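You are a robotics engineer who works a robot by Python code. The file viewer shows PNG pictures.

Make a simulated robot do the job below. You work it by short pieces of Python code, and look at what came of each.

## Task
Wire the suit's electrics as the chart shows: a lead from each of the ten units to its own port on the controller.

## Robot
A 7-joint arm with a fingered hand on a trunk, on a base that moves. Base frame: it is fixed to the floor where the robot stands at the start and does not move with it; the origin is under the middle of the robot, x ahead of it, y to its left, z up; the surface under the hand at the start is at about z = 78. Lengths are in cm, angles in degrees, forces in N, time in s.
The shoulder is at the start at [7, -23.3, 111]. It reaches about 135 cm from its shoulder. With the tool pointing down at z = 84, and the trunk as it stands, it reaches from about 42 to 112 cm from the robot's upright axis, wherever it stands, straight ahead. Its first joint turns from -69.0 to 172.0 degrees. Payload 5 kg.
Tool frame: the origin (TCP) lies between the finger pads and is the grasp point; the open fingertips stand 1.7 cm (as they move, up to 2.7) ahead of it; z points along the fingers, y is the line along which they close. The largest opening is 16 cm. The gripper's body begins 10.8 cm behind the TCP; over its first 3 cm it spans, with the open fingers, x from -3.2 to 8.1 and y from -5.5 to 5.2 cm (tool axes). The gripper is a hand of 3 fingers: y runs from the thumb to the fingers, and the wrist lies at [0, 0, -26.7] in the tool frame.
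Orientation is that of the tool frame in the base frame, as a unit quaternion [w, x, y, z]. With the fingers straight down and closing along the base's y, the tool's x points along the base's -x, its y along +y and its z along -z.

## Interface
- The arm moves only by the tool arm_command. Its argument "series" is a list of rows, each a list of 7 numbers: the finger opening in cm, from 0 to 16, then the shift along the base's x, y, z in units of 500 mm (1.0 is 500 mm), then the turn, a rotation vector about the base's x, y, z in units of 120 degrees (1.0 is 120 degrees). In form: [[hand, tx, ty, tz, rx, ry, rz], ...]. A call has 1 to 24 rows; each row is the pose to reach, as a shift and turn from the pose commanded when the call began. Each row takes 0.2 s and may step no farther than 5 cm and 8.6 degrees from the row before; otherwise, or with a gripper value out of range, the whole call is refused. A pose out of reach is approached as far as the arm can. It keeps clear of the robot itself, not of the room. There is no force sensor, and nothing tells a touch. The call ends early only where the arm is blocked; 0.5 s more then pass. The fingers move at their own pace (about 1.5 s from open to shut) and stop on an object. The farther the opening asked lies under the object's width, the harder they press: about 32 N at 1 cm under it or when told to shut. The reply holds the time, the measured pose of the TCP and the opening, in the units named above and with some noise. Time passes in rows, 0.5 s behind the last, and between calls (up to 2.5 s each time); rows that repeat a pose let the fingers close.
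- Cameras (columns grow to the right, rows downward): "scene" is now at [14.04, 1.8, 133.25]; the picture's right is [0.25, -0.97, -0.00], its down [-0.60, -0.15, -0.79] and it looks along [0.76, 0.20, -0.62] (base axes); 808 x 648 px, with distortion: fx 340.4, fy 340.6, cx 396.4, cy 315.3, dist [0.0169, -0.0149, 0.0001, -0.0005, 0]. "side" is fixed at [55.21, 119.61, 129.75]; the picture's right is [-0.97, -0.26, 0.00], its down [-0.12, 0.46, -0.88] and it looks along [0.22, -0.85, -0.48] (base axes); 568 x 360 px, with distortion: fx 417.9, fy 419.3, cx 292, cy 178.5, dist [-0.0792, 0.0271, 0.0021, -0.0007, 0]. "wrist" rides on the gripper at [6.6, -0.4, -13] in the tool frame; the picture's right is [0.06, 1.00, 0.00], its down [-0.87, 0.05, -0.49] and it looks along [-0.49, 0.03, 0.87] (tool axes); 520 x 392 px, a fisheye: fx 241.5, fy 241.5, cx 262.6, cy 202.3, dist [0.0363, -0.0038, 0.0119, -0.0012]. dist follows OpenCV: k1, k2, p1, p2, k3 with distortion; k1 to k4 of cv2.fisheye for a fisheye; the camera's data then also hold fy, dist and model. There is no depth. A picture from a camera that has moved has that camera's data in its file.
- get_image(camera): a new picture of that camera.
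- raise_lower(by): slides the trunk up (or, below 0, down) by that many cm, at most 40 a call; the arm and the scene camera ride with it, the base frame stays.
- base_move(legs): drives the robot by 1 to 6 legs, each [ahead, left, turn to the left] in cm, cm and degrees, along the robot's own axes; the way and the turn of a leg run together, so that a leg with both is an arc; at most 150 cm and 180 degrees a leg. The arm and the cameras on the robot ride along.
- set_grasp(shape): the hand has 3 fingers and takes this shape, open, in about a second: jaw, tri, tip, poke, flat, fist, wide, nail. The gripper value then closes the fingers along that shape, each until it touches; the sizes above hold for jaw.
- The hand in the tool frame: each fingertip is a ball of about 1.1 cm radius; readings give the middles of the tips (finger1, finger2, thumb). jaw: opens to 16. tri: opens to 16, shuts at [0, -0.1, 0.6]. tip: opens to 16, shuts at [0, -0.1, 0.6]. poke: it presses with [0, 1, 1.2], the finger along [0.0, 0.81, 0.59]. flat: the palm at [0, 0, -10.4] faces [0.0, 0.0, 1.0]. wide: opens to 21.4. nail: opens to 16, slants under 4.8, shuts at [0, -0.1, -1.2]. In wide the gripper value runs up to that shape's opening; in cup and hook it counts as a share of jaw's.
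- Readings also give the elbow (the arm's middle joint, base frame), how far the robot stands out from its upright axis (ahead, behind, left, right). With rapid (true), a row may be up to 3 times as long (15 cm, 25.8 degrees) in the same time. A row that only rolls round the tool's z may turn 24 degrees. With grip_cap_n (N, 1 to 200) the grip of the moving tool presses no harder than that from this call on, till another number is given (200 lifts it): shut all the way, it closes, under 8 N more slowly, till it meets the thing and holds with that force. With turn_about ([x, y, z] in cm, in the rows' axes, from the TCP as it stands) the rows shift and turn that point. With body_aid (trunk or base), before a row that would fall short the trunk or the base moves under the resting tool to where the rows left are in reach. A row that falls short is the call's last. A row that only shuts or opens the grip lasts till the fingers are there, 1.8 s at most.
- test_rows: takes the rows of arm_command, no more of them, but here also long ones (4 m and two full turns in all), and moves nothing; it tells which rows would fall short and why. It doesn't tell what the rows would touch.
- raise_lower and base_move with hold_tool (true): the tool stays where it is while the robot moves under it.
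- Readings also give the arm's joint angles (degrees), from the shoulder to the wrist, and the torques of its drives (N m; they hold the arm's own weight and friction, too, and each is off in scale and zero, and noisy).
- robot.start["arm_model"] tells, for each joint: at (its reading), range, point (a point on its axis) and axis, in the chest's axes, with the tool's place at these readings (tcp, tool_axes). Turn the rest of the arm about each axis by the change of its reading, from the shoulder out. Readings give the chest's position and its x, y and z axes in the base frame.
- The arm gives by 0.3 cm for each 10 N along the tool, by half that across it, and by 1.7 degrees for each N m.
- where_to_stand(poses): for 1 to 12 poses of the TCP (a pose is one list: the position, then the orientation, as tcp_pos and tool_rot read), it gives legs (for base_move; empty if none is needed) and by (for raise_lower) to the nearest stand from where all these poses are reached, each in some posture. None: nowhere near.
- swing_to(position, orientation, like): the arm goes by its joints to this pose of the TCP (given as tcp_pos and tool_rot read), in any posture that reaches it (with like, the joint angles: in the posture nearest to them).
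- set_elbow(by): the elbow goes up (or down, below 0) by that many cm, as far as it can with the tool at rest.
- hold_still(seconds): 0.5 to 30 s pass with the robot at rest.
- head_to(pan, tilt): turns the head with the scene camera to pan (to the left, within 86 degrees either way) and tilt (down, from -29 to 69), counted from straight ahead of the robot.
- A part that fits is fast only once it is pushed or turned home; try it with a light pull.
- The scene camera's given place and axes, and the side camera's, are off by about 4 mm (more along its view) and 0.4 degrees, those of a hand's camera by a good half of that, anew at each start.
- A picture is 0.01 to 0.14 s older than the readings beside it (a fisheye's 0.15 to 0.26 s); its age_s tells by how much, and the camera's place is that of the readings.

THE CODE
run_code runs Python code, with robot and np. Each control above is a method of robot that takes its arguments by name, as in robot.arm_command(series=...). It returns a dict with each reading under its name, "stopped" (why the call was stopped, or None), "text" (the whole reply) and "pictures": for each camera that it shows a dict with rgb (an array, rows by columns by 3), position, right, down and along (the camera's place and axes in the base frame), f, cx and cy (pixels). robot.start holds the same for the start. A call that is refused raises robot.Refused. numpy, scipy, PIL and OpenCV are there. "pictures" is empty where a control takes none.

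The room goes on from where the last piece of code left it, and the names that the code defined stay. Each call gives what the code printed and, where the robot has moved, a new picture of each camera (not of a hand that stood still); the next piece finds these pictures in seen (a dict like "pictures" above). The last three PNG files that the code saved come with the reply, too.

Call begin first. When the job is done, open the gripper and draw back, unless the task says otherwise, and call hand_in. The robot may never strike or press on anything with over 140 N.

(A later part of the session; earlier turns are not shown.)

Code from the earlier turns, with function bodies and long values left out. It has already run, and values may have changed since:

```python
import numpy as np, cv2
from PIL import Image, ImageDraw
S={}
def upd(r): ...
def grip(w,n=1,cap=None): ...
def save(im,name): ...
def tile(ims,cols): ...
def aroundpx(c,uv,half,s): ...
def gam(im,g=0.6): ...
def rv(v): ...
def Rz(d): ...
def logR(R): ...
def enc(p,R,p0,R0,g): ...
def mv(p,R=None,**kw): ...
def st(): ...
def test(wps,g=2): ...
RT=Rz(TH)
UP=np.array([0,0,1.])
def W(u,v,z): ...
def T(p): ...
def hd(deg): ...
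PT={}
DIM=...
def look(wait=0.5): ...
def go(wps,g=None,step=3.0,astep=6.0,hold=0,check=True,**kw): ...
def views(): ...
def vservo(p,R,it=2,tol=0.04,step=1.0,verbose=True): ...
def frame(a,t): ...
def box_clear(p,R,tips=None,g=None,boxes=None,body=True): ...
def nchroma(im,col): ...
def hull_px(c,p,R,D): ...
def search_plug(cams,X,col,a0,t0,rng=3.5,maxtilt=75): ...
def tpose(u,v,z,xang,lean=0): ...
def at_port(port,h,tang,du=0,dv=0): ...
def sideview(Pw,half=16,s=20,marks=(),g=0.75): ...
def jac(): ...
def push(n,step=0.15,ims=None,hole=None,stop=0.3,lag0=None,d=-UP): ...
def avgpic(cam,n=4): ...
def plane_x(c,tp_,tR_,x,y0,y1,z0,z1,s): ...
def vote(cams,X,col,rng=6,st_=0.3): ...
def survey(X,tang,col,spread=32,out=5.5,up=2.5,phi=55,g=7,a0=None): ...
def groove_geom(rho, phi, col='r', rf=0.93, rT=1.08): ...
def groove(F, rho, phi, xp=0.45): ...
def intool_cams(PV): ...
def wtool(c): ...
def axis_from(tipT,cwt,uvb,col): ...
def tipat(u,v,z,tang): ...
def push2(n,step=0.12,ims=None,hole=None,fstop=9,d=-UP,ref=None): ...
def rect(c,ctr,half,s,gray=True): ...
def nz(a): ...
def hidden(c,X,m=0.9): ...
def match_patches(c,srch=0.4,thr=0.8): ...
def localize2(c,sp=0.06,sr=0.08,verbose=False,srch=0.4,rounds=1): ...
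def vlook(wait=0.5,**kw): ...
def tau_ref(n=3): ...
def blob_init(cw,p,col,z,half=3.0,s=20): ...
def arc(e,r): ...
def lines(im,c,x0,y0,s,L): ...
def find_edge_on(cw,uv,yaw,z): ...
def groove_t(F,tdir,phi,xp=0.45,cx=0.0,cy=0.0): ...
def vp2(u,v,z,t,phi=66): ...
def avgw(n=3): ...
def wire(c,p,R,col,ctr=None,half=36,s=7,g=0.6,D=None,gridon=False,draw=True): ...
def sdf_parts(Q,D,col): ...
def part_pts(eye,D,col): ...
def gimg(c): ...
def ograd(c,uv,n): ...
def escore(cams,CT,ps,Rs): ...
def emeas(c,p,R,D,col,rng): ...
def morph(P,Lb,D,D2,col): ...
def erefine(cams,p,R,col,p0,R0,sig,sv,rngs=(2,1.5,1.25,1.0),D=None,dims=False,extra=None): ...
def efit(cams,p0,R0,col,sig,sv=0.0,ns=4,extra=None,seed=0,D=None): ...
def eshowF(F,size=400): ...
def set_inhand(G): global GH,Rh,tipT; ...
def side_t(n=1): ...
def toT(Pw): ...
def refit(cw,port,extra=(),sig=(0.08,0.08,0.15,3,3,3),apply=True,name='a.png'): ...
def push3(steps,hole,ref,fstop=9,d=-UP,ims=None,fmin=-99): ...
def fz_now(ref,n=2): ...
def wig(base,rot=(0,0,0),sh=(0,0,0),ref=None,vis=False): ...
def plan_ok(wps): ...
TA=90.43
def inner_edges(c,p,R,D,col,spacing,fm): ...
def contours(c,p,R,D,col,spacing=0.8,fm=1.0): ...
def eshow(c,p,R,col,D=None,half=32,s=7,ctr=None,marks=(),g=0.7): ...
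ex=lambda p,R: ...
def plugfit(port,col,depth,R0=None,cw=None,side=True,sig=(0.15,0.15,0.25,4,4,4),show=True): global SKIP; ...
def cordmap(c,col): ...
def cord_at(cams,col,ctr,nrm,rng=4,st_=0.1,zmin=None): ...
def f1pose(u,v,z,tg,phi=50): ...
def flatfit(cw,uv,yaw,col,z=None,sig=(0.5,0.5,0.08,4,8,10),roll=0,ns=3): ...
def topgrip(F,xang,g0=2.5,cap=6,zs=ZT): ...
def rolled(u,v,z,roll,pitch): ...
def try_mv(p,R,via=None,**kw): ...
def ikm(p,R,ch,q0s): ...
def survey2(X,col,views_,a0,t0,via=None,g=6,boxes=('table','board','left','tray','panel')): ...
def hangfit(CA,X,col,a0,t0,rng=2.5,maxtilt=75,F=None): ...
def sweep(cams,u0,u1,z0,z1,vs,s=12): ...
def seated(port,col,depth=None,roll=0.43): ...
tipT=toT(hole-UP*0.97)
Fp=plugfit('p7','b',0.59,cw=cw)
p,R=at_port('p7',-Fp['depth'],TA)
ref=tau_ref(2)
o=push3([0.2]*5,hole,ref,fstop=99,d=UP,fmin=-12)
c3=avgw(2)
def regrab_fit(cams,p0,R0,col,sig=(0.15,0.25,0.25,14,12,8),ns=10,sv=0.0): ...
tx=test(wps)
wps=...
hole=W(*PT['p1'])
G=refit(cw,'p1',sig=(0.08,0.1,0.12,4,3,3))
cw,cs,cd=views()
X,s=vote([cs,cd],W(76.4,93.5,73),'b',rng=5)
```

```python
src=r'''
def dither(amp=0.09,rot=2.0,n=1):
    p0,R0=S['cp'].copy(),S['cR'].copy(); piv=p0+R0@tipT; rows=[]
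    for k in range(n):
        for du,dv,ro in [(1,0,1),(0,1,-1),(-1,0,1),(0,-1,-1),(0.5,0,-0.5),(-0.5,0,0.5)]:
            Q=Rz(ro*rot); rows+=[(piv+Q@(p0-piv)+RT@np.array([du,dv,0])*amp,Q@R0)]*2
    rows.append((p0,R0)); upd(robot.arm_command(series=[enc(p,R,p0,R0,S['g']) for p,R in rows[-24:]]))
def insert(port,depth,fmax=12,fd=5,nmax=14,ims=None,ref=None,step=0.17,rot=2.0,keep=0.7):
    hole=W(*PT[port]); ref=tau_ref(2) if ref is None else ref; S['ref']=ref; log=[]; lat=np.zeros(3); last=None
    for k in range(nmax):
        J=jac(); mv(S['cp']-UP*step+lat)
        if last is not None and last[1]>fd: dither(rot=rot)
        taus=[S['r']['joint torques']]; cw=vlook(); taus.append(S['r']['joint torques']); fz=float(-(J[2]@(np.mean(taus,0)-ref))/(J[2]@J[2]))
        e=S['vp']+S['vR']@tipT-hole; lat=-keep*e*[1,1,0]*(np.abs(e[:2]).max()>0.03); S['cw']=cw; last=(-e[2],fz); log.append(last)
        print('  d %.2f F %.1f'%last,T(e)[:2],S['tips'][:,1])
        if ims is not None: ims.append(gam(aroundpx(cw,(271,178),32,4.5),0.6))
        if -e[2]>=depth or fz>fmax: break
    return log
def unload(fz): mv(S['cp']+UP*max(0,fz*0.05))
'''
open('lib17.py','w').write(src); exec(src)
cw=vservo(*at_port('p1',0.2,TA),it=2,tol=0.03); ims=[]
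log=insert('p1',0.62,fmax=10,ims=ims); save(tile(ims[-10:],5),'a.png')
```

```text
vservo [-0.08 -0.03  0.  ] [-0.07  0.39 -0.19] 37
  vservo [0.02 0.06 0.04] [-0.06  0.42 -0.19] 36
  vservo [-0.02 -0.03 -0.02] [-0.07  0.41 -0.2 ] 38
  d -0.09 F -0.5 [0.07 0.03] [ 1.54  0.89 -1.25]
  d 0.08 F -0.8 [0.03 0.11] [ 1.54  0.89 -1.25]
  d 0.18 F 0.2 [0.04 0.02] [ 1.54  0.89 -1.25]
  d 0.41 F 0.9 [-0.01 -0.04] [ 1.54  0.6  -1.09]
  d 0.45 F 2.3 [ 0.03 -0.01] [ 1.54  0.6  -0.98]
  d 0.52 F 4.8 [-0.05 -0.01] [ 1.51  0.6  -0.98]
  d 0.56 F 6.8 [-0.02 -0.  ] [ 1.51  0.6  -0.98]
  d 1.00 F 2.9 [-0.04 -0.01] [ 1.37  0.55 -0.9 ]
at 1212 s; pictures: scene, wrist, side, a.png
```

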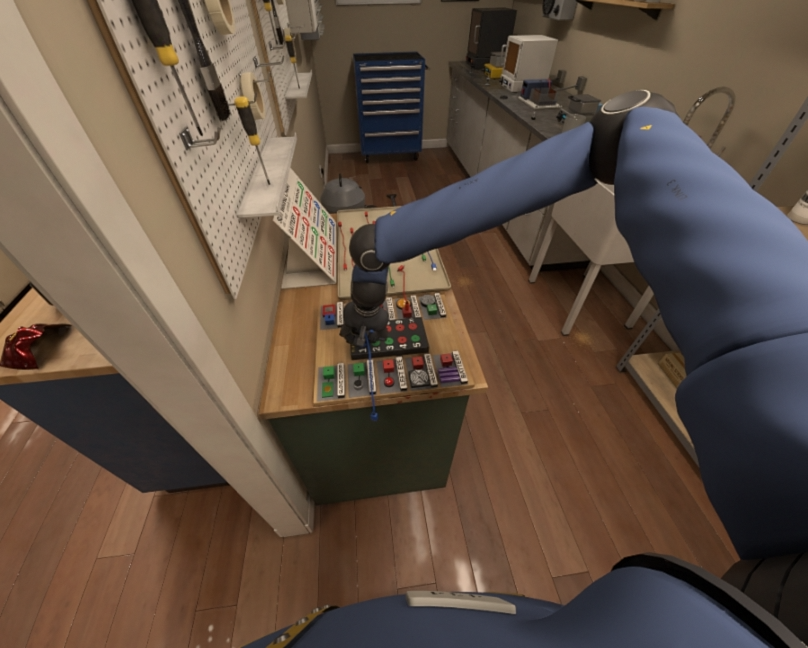

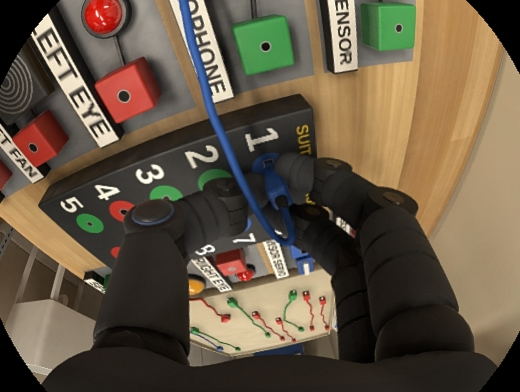

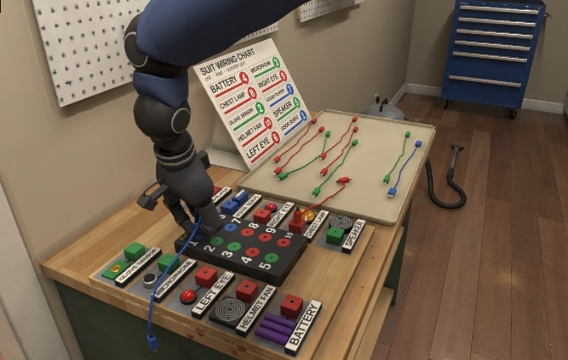

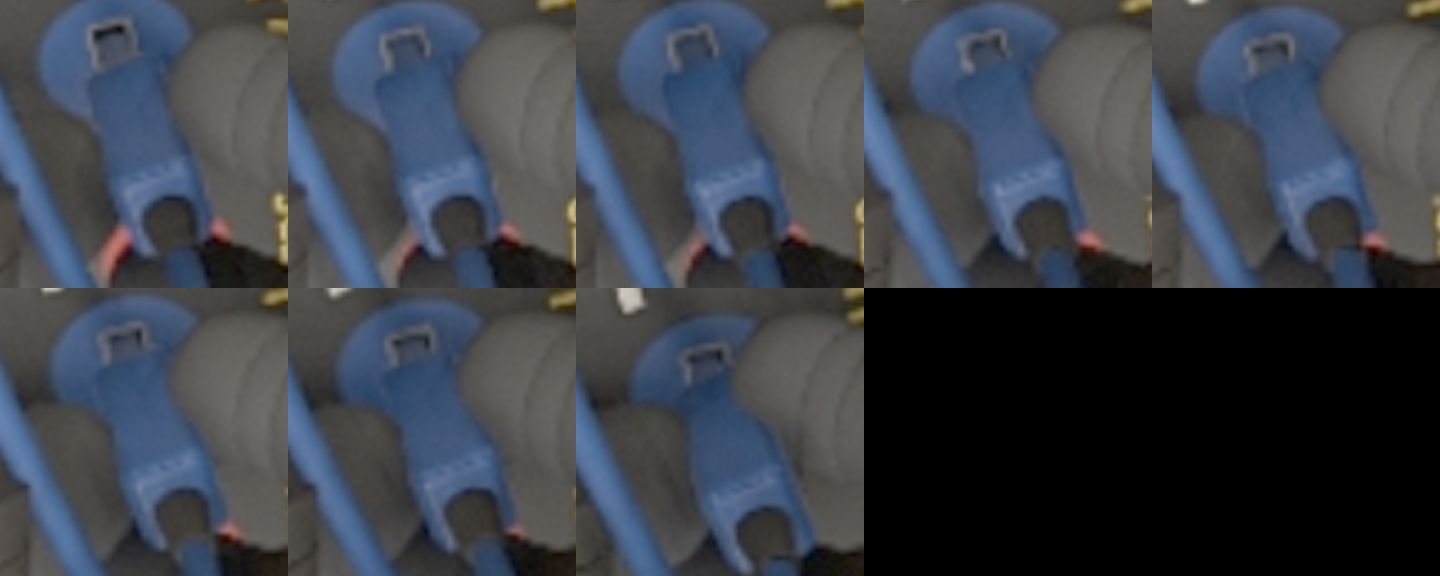

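```python
Fp=plugfit('p1','b',0.4,cw=S['cw'],sig=(0.2,0.2,0.25,5,6,6)); ims=eshowF(Fp,400)
o=push3([0.15,0.1,0.1],hole,S['ref'],fstop=99,d=UP,fmin=-1.5); save(tile(ims,2),'a.png')
```

```text
depth 0.22 axis [-0.03 -0.06 -1.  ] n [ 0.99  0.12 -0.04] [124, 23] sdz 0.04
  tip-hole [-0.02 -0.01 -0.89] lag [0.01 0.01 0.09] Fz 0.5 [ 1.37  0.69 -1.08] 34
  tip-hole [-0.01 -0.02 -0.85] lag [ 0.02 -0.01  0.03] Fz -0.3 [ 1.37  0.69 -1.08] 34
  tip-hole [ 0.01 -0.04 -0.79] lag [ 0.04 -0.02 -0.01] Fz -1.8 [ 1.37  0.69 -1.08] 34
at 1216 s; pictures: scene, wrist, side, a.png
```

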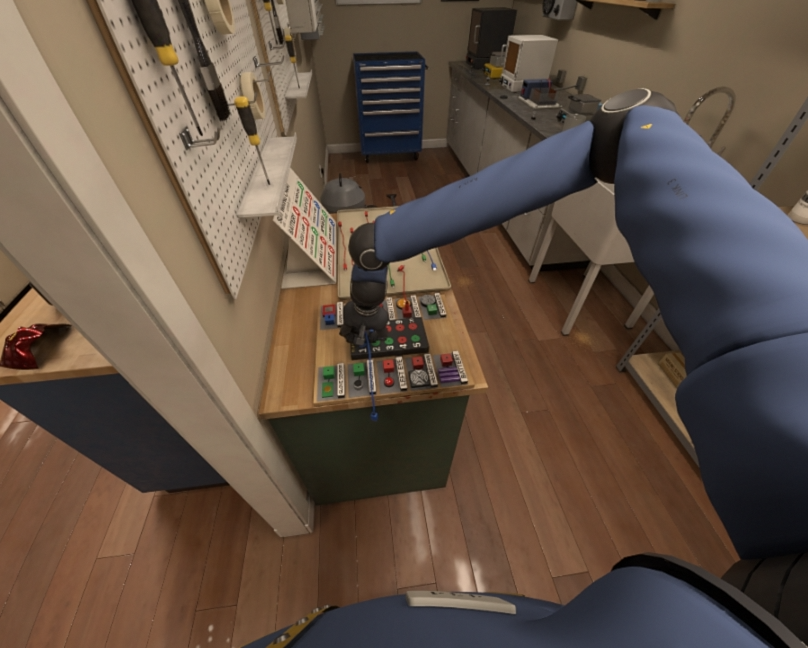

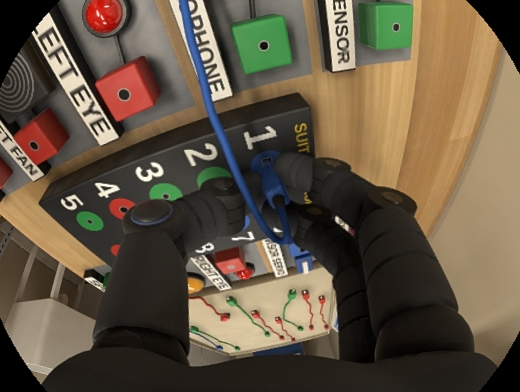

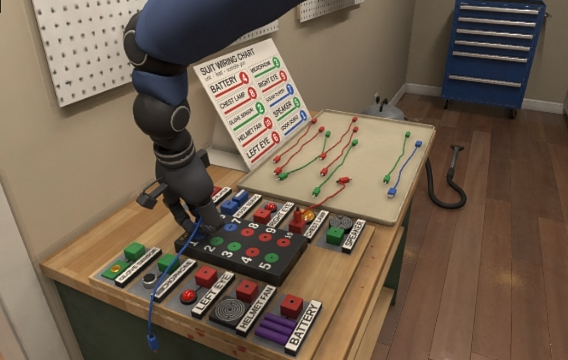

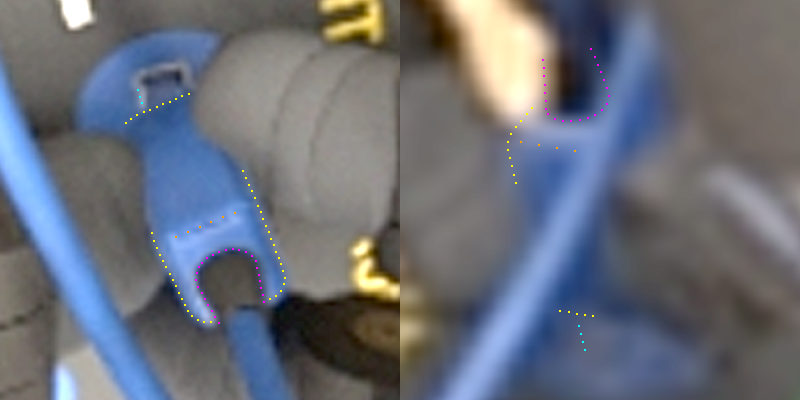

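```python
src=r'''
def plug_err(Fp):
    # rotation (world) that squares the plug with its socket
    a=Fp['R'][:,0]; w=np.cross(a,-UP); Q=rv(w)
    if Fp['col']=='b':
        n=T(Q@Fp['R'][:,2]); ang=(np.degrees(np.arctan2(n[1],n[0]))-0.43+90)%180-90; Q=Rz(-ang)@Q
    return logR(Q)
def insert2(port,col,depth,Fp,ref,fmax=12,nmax=10,ims=None,step=0.15,gain=0.7,fd=7):
    global tipT
    hole=W(*PT[port]); fz=0; log=[]; Lt=DIM[col]['L']/2+DIM[col]['tip']
    for k in range(nmax):
        w=plug_err(Fp)*gain; w*=min(1,np.radians(4)/max(np.linalg.norm(w),1e-9)); Q=rv(w); tipT=toT(hole-UP*Fp['depth']/2); piv=S['cp']+S['cR']@tipT; J=jac()
        mv(piv+Q@(S['cp']-piv)-UP*step*(fz<fmax),Q@S['cR'],astep=2)
        if fz>fd: dither(amp=0.06,rot=1.0 if col=='b' else 0)
        taus=[S['r']['joint torques']]; cw=vlook(); taus.append(S['r']['joint torques']); fz=float(-(J[2]@(np.mean(taus,0)-ref))/(J[2]@J[2])); S['cw']=cw
        Fp=plugfit(port,col,Fp['depth'],R0=Fp['R'],cw=cw,sig=(0.15,0.15,0.2,4,4,4)); print('     F %.1f'%fz,'tool z %.2f'%(S['vp'][2]-hole[2]),S['tips'][:,1]); log.append((Fp['depth'],fz))
        if ims is not None: ims.append(eshowF(Fp,290)[0])
        if Fp['depth']>=depth or (fz>fmax and len(log)>1 and log[-2][1]>fmax): break
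    return Fp,log
'''
open('lib18.py','w').write(src); exec(src)
o=push3([0.2],hole,S['ref'],fstop=99); ims=[]
Fp,log=insert2('p1','b',0.5,Fp,S['ref'],fmax=9,nmax=7,ims=ims); save(tile(ims,4),'a.png')
```

```text
tip-hole [-0.05 -0.02 -0.87] lag [-0.02 -0.01  0.11] Fz 1.0 [ 1.37  0.69 -1.08] 33
  depth 0.19 axis [-0.03 -0.07 -1.  ] n [ 0.99  0.11 -0.04] [123, 24] sdz 0.05
     F 3.8 tool z 2.12 [ 1.37  0.49 -0.94]
  depth 0.20 axis [-0.05 -0.06 -1.  ] n [ 0.99  0.09 -0.05] [131, 23] sdz 0.04
     F 1.6 tool z 2.06 [ 1.37  0.49 -0.94]
  depth 0.24 axis [-0.03 -0.03 -1.  ] n [ 1.    0.05 -0.03] [137, 23] sdz 0.04
     F 4.8 tool z 1.93 [ 1.37  0.49 -0.94]
  depth 0.25 axis [-0.   -0.01 -1.  ] n [ 1.    0.03 -0.  ] [127, 25] sdz 0.05
     F 5.0 tool z 1.89 [ 1.37  0.49 -0.94]
  depth 0.28 axis [-0.01  0.02 -1.  ] n [ 1.    0.01 -0.01] [132, 18] sdz 0.04
     F 6.0 tool z 1.87 [ 1.37  0.49 -0.94]
  depth 0.33 axis [-0.01  0.02 -1.  ] n [ 1.    0.02 -0.01] [129, 17] sdz 0.04
     F 10.9 tool z 1.83 [ 1.36  0.49 -0.8 ]
  depth 0.36 axis [-0.02  0.03 -1.  ] n [ 1.    0.01 -0.02] [132, 18] sdz 0.04
     F 10.2 tool z 1.86 [ 1.39  0.49 -0.8 ]
at 1227 s; pictures: scene, wrist, side, a.png
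```

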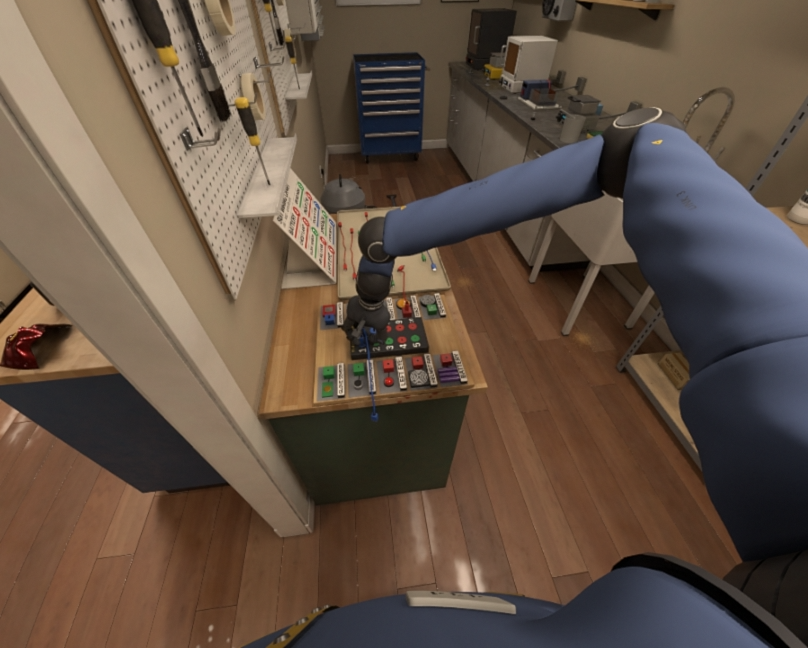

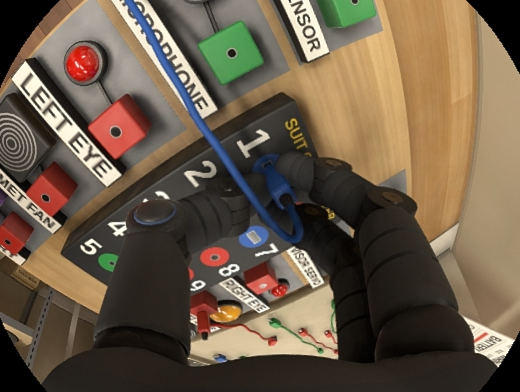

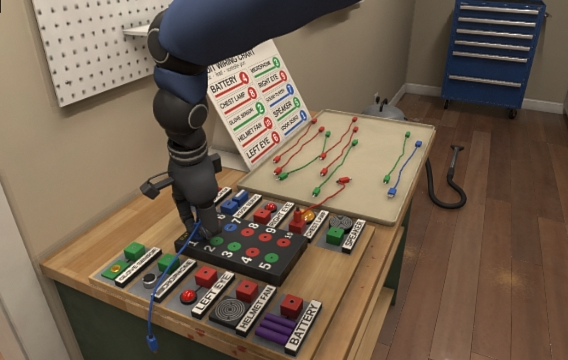

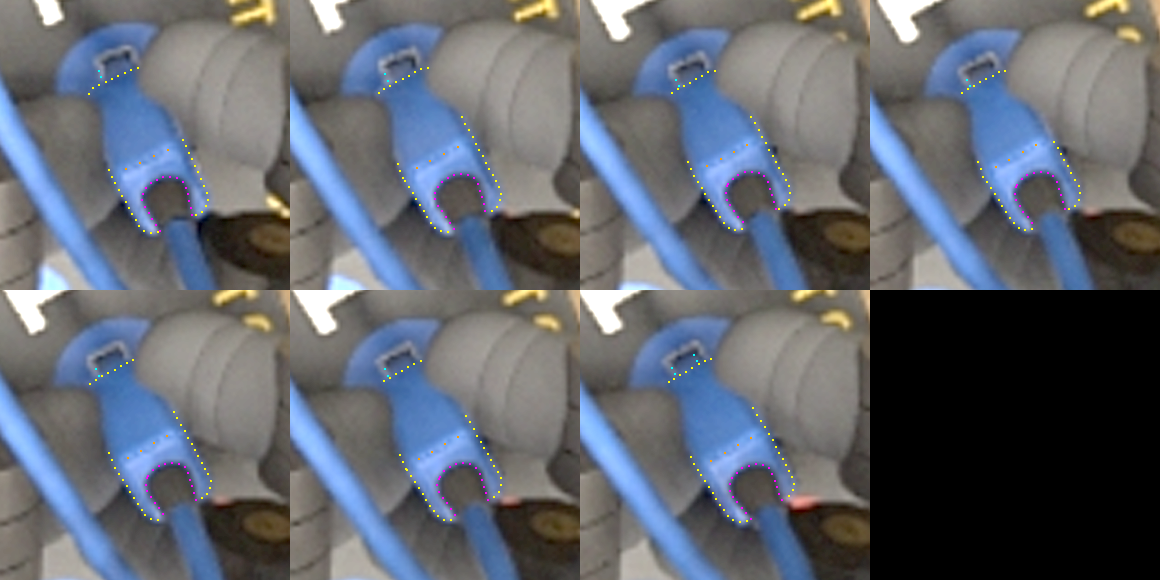

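```python
unload(9); grip(0.9,2,cap=5); cw=look(); print(S['tips'][:,1]); grip(1.3,1); mv(S['cp']+UP*0.75,step=0.4); cw=vlook()
Fp=plugfit('p1','b',0.36,R0=Fp['R'],cw=cw); ims=[eshowF(Fp,290)[0]]
if Fp['depth']>0.2:
    grip(0.8,1,cap=6); grip(0.3,2,cap=10); cw=vlook(); Fp=plugfit('p1','b',Fp['depth'],R0=Fp['R'],cw=cw); ref=tau_ref(2)
    Fp,log=insert2('p1','b',0.55,Fp,ref,fmax=10,nmax=7,ims=ims,step=0.2,fd=4)
save(tile(ims,4),'a.png')
```

```text
[ 1.71  0.95 -1.09]
  depth 0.45 axis [ 0.05 -0.13 -0.99] n [ 1.   -0.06  0.06] [148, 44] sdz 0.05
  depth 0.33 axis [ 0.09 -0.17 -0.98] n [ 0.99 -0.05  0.1 ] [131, 33] sdz 0.05
  depth 0.31 axis [-0.03 -0.12 -0.99] n [ 1.    0.01 -0.04] [144, 33] sdz 0.05
     F 1.7 tool z 2.43 [ 1.45  0.47 -0.99]
  depth 0.30 axis [-0.01  0.01 -1.  ] n [ 1.    0.02 -0.01] [151, 31] sdz 0.05
     F 2.9 tool z 2.32 [ 1.52  0.47 -0.99]
  depth 0.35 axis [-0.02 -0.   -1.  ] n [ 1.    0.03 -0.02] [154, 30] sdz 0.05
     F 4.0 tool z 2.20 [ 1.52  0.47 -0.97]
  depth 0.42 axis [ 0.03 -0.01 -1.  ] n [ 1.   -0.01  0.03] [134, 25] sdz 0.05
     F 1.8 tool z 1.82 [ 1.47  0.47 -0.95]
  depth 0.43 axis [ 0.01 -0.01 -1.  ] n [1.   0.01 0.01] [135, 28] sdz 0.05
     F 3.4 tool z 1.79 [ 1.47  0.47 -0.95]
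  depth 0.43 axis [ 0. -0. -1.] n [1.   0.01 0.  ] [137, 26] sdz 0.05
     F 8.4 tool z 1.78 [ 1.47  0.47 -0.95]
  depth 0.41 axis [-0.04  0.02 -1.  ] n [ 1.    0.01 -0.04] [158, 30] sdz 0.05
     F 14.4 tool z 1.71 [ 1.49  0.47 -0.84]
at 1247 s; pictures: scene, wrist, side, a.png
```

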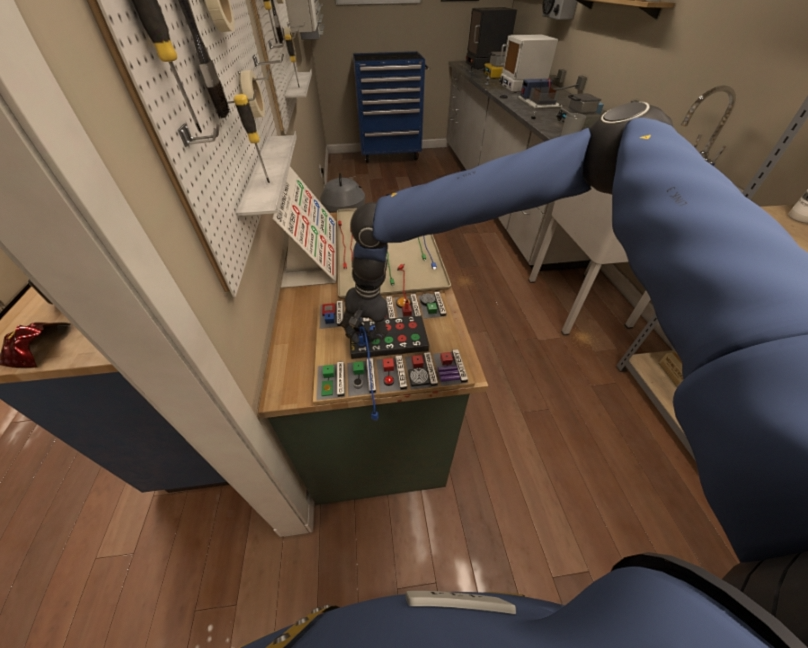

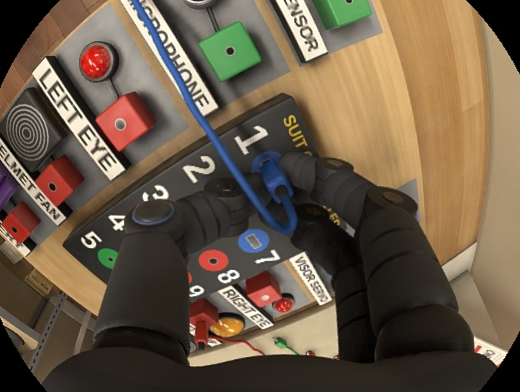

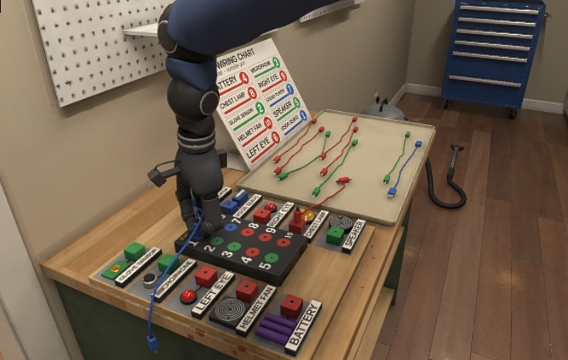

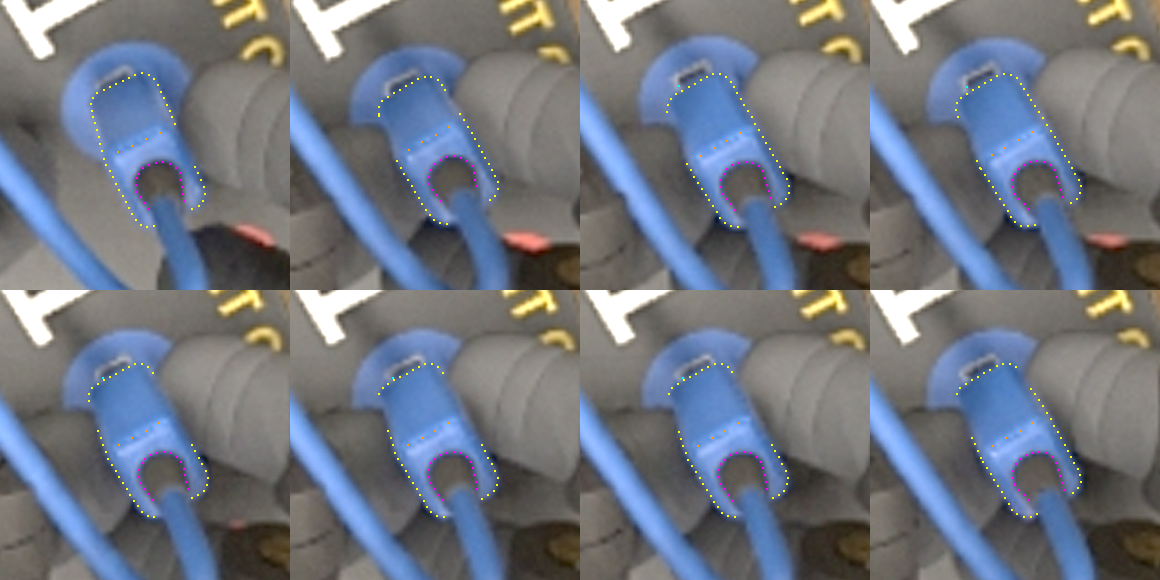

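```python
unload(13); grip(0.9,2,cap=5); grip(1.5,1); grip(2.6,1); mv(S['cp']+UP*1.5,step=0.7); mv(S['cp']+UP*7,g=4,step=1.5); cw=vlook(); PARK=plugfit('p1','b',0.42,cw=cw)
cw,cs,cd=views(); X,s=vote([cs,cd],W(75.3,93.5,72.5),'b',rng=4); print(T(X),s)
F=survey2(X,'b',[(125,58,(-4,7,3)),(95,58,(0,6,2.5)),(75,62,(3.5,6.5,3))],-UP,hd(90),via=[tpose(72,90,97,110),tpose(70,101,88,120)]); st()
```

```text
depth 0.56 axis [-0.03 -0.02 -1.  ] n [ 1.   -0.   -0.03] [101, 63] sdz 0.07
[75.17 93.68 73.  ] -0.11860433965921402
 plug [75.02 94.07 73.08] a [-0. -0. -1.] w [-0.91  0.41  0.  ] [154, 167, 155] rms 0.22 sd [0.04 0.07 0.05 0.76 0.42 0.37] [366, 365, 365, 271, 270, 213]
t 1263.6 p [94.09 86.19 76.45] err [-0.    0.07 -0.04] [ 0.29 -0.01  0.08] q [  93.8   -7.1 -132.7  124.1  -76.   -35.8  150. ] g 5.92
at 1264 s; pictures: scene, wrist, side, a.png
```

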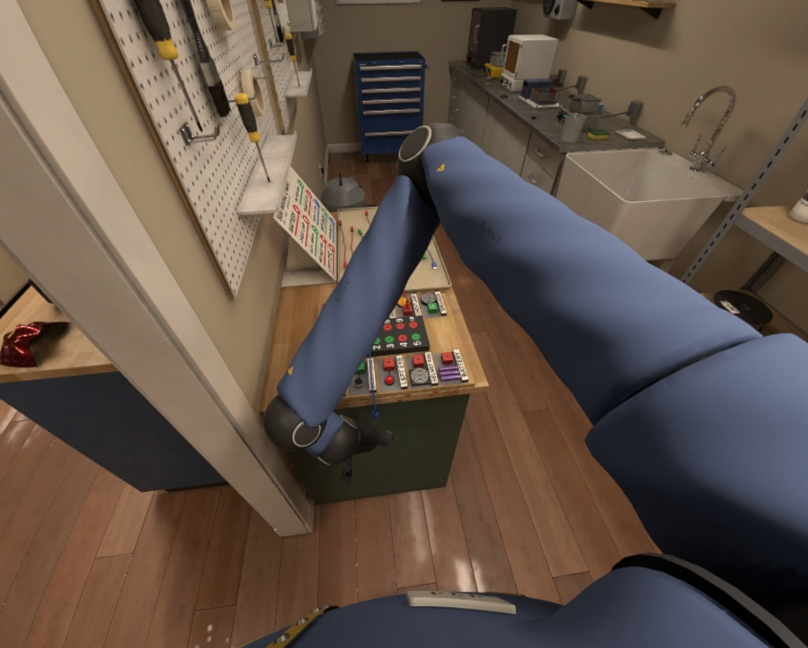

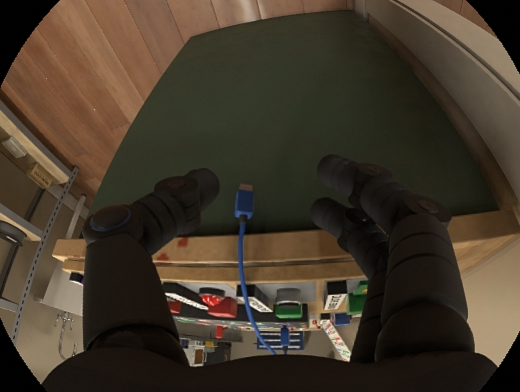

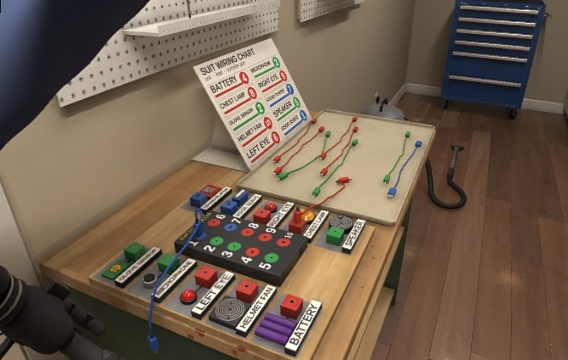

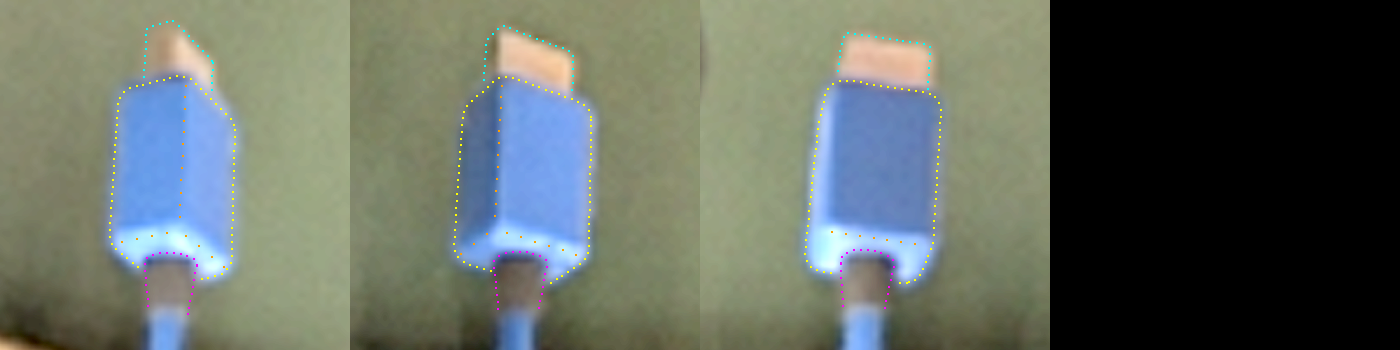

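```python
def roll_of(F,td):
    a=F['R'][:,0]; t=td-a*(td@a); t/=np.linalg.norm(t); y=np.cross(a,t); n=F['R'][:,2]
    return (np.degrees(np.arctan2(n@y,n@t))+90)%180-90
def hang_opts(F,tgs,phis,xp=0.45,g=0.55,boxes=('table','board','left','tray','panel')):
    for tg in tgs:
        row=[]
        for phi in phis:
            rr=roll_of(F,hd(tg)); cx,cy,yf,yt=groove_geom(rr,phi,F['col'],rf=1.0,rT=1.08); p,R=groove_t(F,hd(tg),phi,xp=xp,cx=cx,cy=cy)
            tips=[[1.5,yf+g,.6],[-1.5,yf+g,.6],[0,yt-g,.45]]; row.append((phi,min(box_clear(p,R,tips=tips,boxes=boxes).values()),round(float(cx),2),round(float(cy),2)))
        print(tg,'roll %.0f'%rr,row)
hang_opts(F,range(90,135,7),(68,62,56,50))
```

```text
90 roll 24 [(68, -0.58, 0.18, 0.37), (62, -0.44, 0.14, 0.34), (56, -0.35, 0.1, 0.3), (50, -0.28, 0.04, 0.26)]
97 roll 31 [(68, -0.29, 0.2, 0.43), (62, -0.21, 0.16, 0.4), (56, -0.17, 0.14, 0.35), (50, -0.13, 0.1, 0.31)]
104 roll 38 [(68, -0.03, 0.18, 0.45), (62, 0.0, 0.16, 0.42), (56, 0.02, 0.14, 0.38), (50, 0.03, 0.12, 0.35)]
111 roll 45 [(68, -0.24, 0.12, 0.47), (62, -0.13, 0.14, 0.42), (56, -0.0, 0.14, 0.39), (50, 0.12, 0.14, 0.34)]
118 roll 52 [(68, -0.6, 0.08, 0.43), (62, -0.45, 0.1, 0.4), (56, -0.32, 0.12, 0.36), (50, -0.19, 0.14, 0.31)]
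125 roll 59 [(68, -1.19, 0.06, 0.36), (62, -0.84, 0.08, 0.34), (56, -0.66, 0.12, 0.29), (50, -0.54, 0.18, 0.23)]
132 roll 66 [(68, -1.64, 0.06, 0.27), (62, -1.43, 0.1, 0.24), (56, -1.18, 0.16, 0.2), (50, -1.02, 0.22, 0.15)]
at 1264 s; pictures: none, as the robot has not moved
```

```python
import time, inspect
import glob, re, os
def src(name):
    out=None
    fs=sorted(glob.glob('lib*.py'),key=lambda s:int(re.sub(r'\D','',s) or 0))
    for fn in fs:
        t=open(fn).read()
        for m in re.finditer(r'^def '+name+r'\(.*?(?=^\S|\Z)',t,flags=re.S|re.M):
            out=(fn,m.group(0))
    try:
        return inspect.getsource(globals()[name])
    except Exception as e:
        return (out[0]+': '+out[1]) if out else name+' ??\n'
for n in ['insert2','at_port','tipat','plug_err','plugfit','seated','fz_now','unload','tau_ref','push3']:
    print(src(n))
```

```text
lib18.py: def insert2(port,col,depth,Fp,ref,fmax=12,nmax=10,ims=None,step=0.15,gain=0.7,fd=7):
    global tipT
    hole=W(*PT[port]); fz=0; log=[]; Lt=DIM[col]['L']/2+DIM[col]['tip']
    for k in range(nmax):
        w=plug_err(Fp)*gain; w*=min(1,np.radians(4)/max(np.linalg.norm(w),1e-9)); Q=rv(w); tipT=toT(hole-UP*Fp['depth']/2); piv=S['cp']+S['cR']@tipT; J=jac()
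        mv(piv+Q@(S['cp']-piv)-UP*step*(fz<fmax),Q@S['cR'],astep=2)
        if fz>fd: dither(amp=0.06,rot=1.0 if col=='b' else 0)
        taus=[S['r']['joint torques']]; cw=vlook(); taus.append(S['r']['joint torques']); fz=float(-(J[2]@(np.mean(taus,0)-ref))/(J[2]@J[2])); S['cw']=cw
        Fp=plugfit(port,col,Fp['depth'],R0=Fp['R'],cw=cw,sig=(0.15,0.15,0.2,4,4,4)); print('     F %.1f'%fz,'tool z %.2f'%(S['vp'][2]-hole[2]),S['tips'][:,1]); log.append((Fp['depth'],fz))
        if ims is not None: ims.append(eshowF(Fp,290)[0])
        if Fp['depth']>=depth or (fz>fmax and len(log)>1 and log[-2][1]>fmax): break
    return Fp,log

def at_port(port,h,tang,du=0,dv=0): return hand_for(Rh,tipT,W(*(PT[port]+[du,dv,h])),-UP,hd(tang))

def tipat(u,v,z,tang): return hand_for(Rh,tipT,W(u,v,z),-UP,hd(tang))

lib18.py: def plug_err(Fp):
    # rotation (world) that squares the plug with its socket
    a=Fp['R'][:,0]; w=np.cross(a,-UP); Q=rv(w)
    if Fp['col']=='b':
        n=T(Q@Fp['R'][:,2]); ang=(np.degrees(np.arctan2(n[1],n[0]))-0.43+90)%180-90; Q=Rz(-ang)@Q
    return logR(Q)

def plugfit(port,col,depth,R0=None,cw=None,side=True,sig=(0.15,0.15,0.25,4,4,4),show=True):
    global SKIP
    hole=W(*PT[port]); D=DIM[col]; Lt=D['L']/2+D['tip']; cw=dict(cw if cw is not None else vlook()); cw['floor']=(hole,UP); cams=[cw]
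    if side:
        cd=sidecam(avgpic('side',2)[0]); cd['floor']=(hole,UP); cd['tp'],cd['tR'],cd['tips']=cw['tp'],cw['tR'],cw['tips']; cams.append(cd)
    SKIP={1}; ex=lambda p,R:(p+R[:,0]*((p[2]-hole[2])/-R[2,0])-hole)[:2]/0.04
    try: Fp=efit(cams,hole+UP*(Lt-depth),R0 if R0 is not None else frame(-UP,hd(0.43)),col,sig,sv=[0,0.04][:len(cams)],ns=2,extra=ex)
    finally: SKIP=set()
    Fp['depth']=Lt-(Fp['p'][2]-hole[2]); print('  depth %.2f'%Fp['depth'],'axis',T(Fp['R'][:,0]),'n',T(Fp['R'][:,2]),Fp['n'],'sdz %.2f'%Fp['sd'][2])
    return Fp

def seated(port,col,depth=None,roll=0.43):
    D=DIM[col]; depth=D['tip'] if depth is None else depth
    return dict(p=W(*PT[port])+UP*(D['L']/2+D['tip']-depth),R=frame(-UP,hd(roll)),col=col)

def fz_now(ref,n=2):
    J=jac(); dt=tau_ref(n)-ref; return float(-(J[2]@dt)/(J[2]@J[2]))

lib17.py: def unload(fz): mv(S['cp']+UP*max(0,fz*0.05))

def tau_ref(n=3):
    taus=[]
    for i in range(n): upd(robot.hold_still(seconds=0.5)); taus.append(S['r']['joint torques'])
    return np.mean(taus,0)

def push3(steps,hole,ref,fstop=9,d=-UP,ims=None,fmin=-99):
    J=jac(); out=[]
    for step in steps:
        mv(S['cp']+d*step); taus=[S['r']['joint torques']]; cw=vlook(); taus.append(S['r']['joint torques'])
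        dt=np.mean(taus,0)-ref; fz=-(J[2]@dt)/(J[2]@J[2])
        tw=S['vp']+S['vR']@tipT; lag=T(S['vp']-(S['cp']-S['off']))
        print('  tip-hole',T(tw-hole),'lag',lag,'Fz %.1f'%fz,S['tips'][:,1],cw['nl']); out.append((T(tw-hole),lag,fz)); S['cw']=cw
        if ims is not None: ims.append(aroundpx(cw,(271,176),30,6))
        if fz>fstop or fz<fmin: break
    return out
at 1264 s; pictures: none, as the robot has not moved
```

```python
st()
print(T(F['p']),T(F['R'][:,0]),T(F['R'][:,1]),F['col'])
cw=look(0.5)
sc_=robot.get_image(camera='scene')['pictures']['scene']; sd_=robot.get_image(camera='side')['pictures']['side']
save(cw['rgb'],'a.png'); save(sc_['rgb'],'b.png'); save(Image.fromarray(sd_['rgb']).resize((1136,720),Image.BICUBIC),'c.png')
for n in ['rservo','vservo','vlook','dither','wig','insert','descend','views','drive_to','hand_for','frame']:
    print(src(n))
```

```text
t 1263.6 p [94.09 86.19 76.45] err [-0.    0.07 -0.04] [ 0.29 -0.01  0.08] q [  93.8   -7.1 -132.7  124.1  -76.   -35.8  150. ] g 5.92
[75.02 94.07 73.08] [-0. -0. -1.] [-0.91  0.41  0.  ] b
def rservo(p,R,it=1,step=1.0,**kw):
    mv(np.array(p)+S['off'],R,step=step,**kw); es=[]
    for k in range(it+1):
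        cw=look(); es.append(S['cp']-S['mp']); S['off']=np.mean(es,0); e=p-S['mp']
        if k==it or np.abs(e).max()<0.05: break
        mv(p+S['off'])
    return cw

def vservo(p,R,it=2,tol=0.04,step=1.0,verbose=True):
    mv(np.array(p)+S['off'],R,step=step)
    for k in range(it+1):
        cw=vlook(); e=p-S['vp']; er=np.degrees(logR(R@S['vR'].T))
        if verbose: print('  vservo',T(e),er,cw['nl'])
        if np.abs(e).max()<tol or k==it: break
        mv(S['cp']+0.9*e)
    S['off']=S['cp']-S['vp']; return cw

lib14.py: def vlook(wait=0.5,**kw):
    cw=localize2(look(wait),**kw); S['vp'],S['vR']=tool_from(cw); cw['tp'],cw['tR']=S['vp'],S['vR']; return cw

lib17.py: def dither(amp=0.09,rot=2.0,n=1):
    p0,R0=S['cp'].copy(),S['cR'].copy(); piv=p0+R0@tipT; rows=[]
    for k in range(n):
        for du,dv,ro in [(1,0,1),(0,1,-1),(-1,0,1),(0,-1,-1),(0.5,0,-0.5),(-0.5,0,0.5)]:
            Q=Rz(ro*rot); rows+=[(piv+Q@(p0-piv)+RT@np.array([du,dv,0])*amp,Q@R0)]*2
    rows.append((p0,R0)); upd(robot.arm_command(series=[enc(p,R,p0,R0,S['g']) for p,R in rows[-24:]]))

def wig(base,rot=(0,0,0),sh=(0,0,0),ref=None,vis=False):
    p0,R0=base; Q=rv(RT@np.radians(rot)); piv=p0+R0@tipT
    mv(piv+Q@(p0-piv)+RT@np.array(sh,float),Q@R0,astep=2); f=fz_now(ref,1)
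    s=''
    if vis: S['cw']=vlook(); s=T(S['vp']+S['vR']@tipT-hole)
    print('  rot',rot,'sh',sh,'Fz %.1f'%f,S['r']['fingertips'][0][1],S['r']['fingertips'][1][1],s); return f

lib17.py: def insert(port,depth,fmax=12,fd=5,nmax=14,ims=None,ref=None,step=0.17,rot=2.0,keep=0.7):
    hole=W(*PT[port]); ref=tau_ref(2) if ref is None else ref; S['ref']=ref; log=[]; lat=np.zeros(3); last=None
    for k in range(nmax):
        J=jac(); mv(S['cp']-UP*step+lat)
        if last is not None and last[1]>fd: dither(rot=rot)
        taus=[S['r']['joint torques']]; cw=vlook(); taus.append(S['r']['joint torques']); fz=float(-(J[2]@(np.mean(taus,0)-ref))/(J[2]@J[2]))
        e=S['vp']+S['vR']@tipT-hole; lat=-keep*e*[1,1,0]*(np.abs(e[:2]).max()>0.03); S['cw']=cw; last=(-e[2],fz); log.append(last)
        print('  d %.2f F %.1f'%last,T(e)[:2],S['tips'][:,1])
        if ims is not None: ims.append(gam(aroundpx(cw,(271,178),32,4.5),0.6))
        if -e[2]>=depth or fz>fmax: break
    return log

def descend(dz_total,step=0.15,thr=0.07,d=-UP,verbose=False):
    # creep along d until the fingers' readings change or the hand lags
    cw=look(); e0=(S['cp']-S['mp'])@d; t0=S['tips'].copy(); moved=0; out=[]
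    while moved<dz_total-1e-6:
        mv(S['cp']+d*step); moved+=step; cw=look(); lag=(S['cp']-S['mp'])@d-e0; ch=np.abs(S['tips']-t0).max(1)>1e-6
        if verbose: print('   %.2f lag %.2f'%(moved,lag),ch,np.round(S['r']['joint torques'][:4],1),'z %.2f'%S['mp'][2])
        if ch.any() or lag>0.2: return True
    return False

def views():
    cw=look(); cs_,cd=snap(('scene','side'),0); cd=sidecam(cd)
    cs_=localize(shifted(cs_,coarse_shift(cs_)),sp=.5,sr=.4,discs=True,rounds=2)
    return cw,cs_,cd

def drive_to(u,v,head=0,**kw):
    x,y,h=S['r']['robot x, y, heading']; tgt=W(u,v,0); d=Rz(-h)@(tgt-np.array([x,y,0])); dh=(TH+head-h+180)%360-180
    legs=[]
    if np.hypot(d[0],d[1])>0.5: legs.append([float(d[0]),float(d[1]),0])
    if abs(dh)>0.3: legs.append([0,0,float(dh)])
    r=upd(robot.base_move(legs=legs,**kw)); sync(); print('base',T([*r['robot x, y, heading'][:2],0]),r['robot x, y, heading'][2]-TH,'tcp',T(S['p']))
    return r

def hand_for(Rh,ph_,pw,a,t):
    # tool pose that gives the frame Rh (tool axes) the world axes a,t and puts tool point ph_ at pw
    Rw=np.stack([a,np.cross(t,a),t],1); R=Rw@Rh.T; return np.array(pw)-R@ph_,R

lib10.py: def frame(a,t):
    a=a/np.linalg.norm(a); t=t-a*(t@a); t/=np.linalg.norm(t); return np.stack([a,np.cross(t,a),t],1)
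at 1264 s; pictures: scene, wrist, side, a.png, b.png, c.png
```

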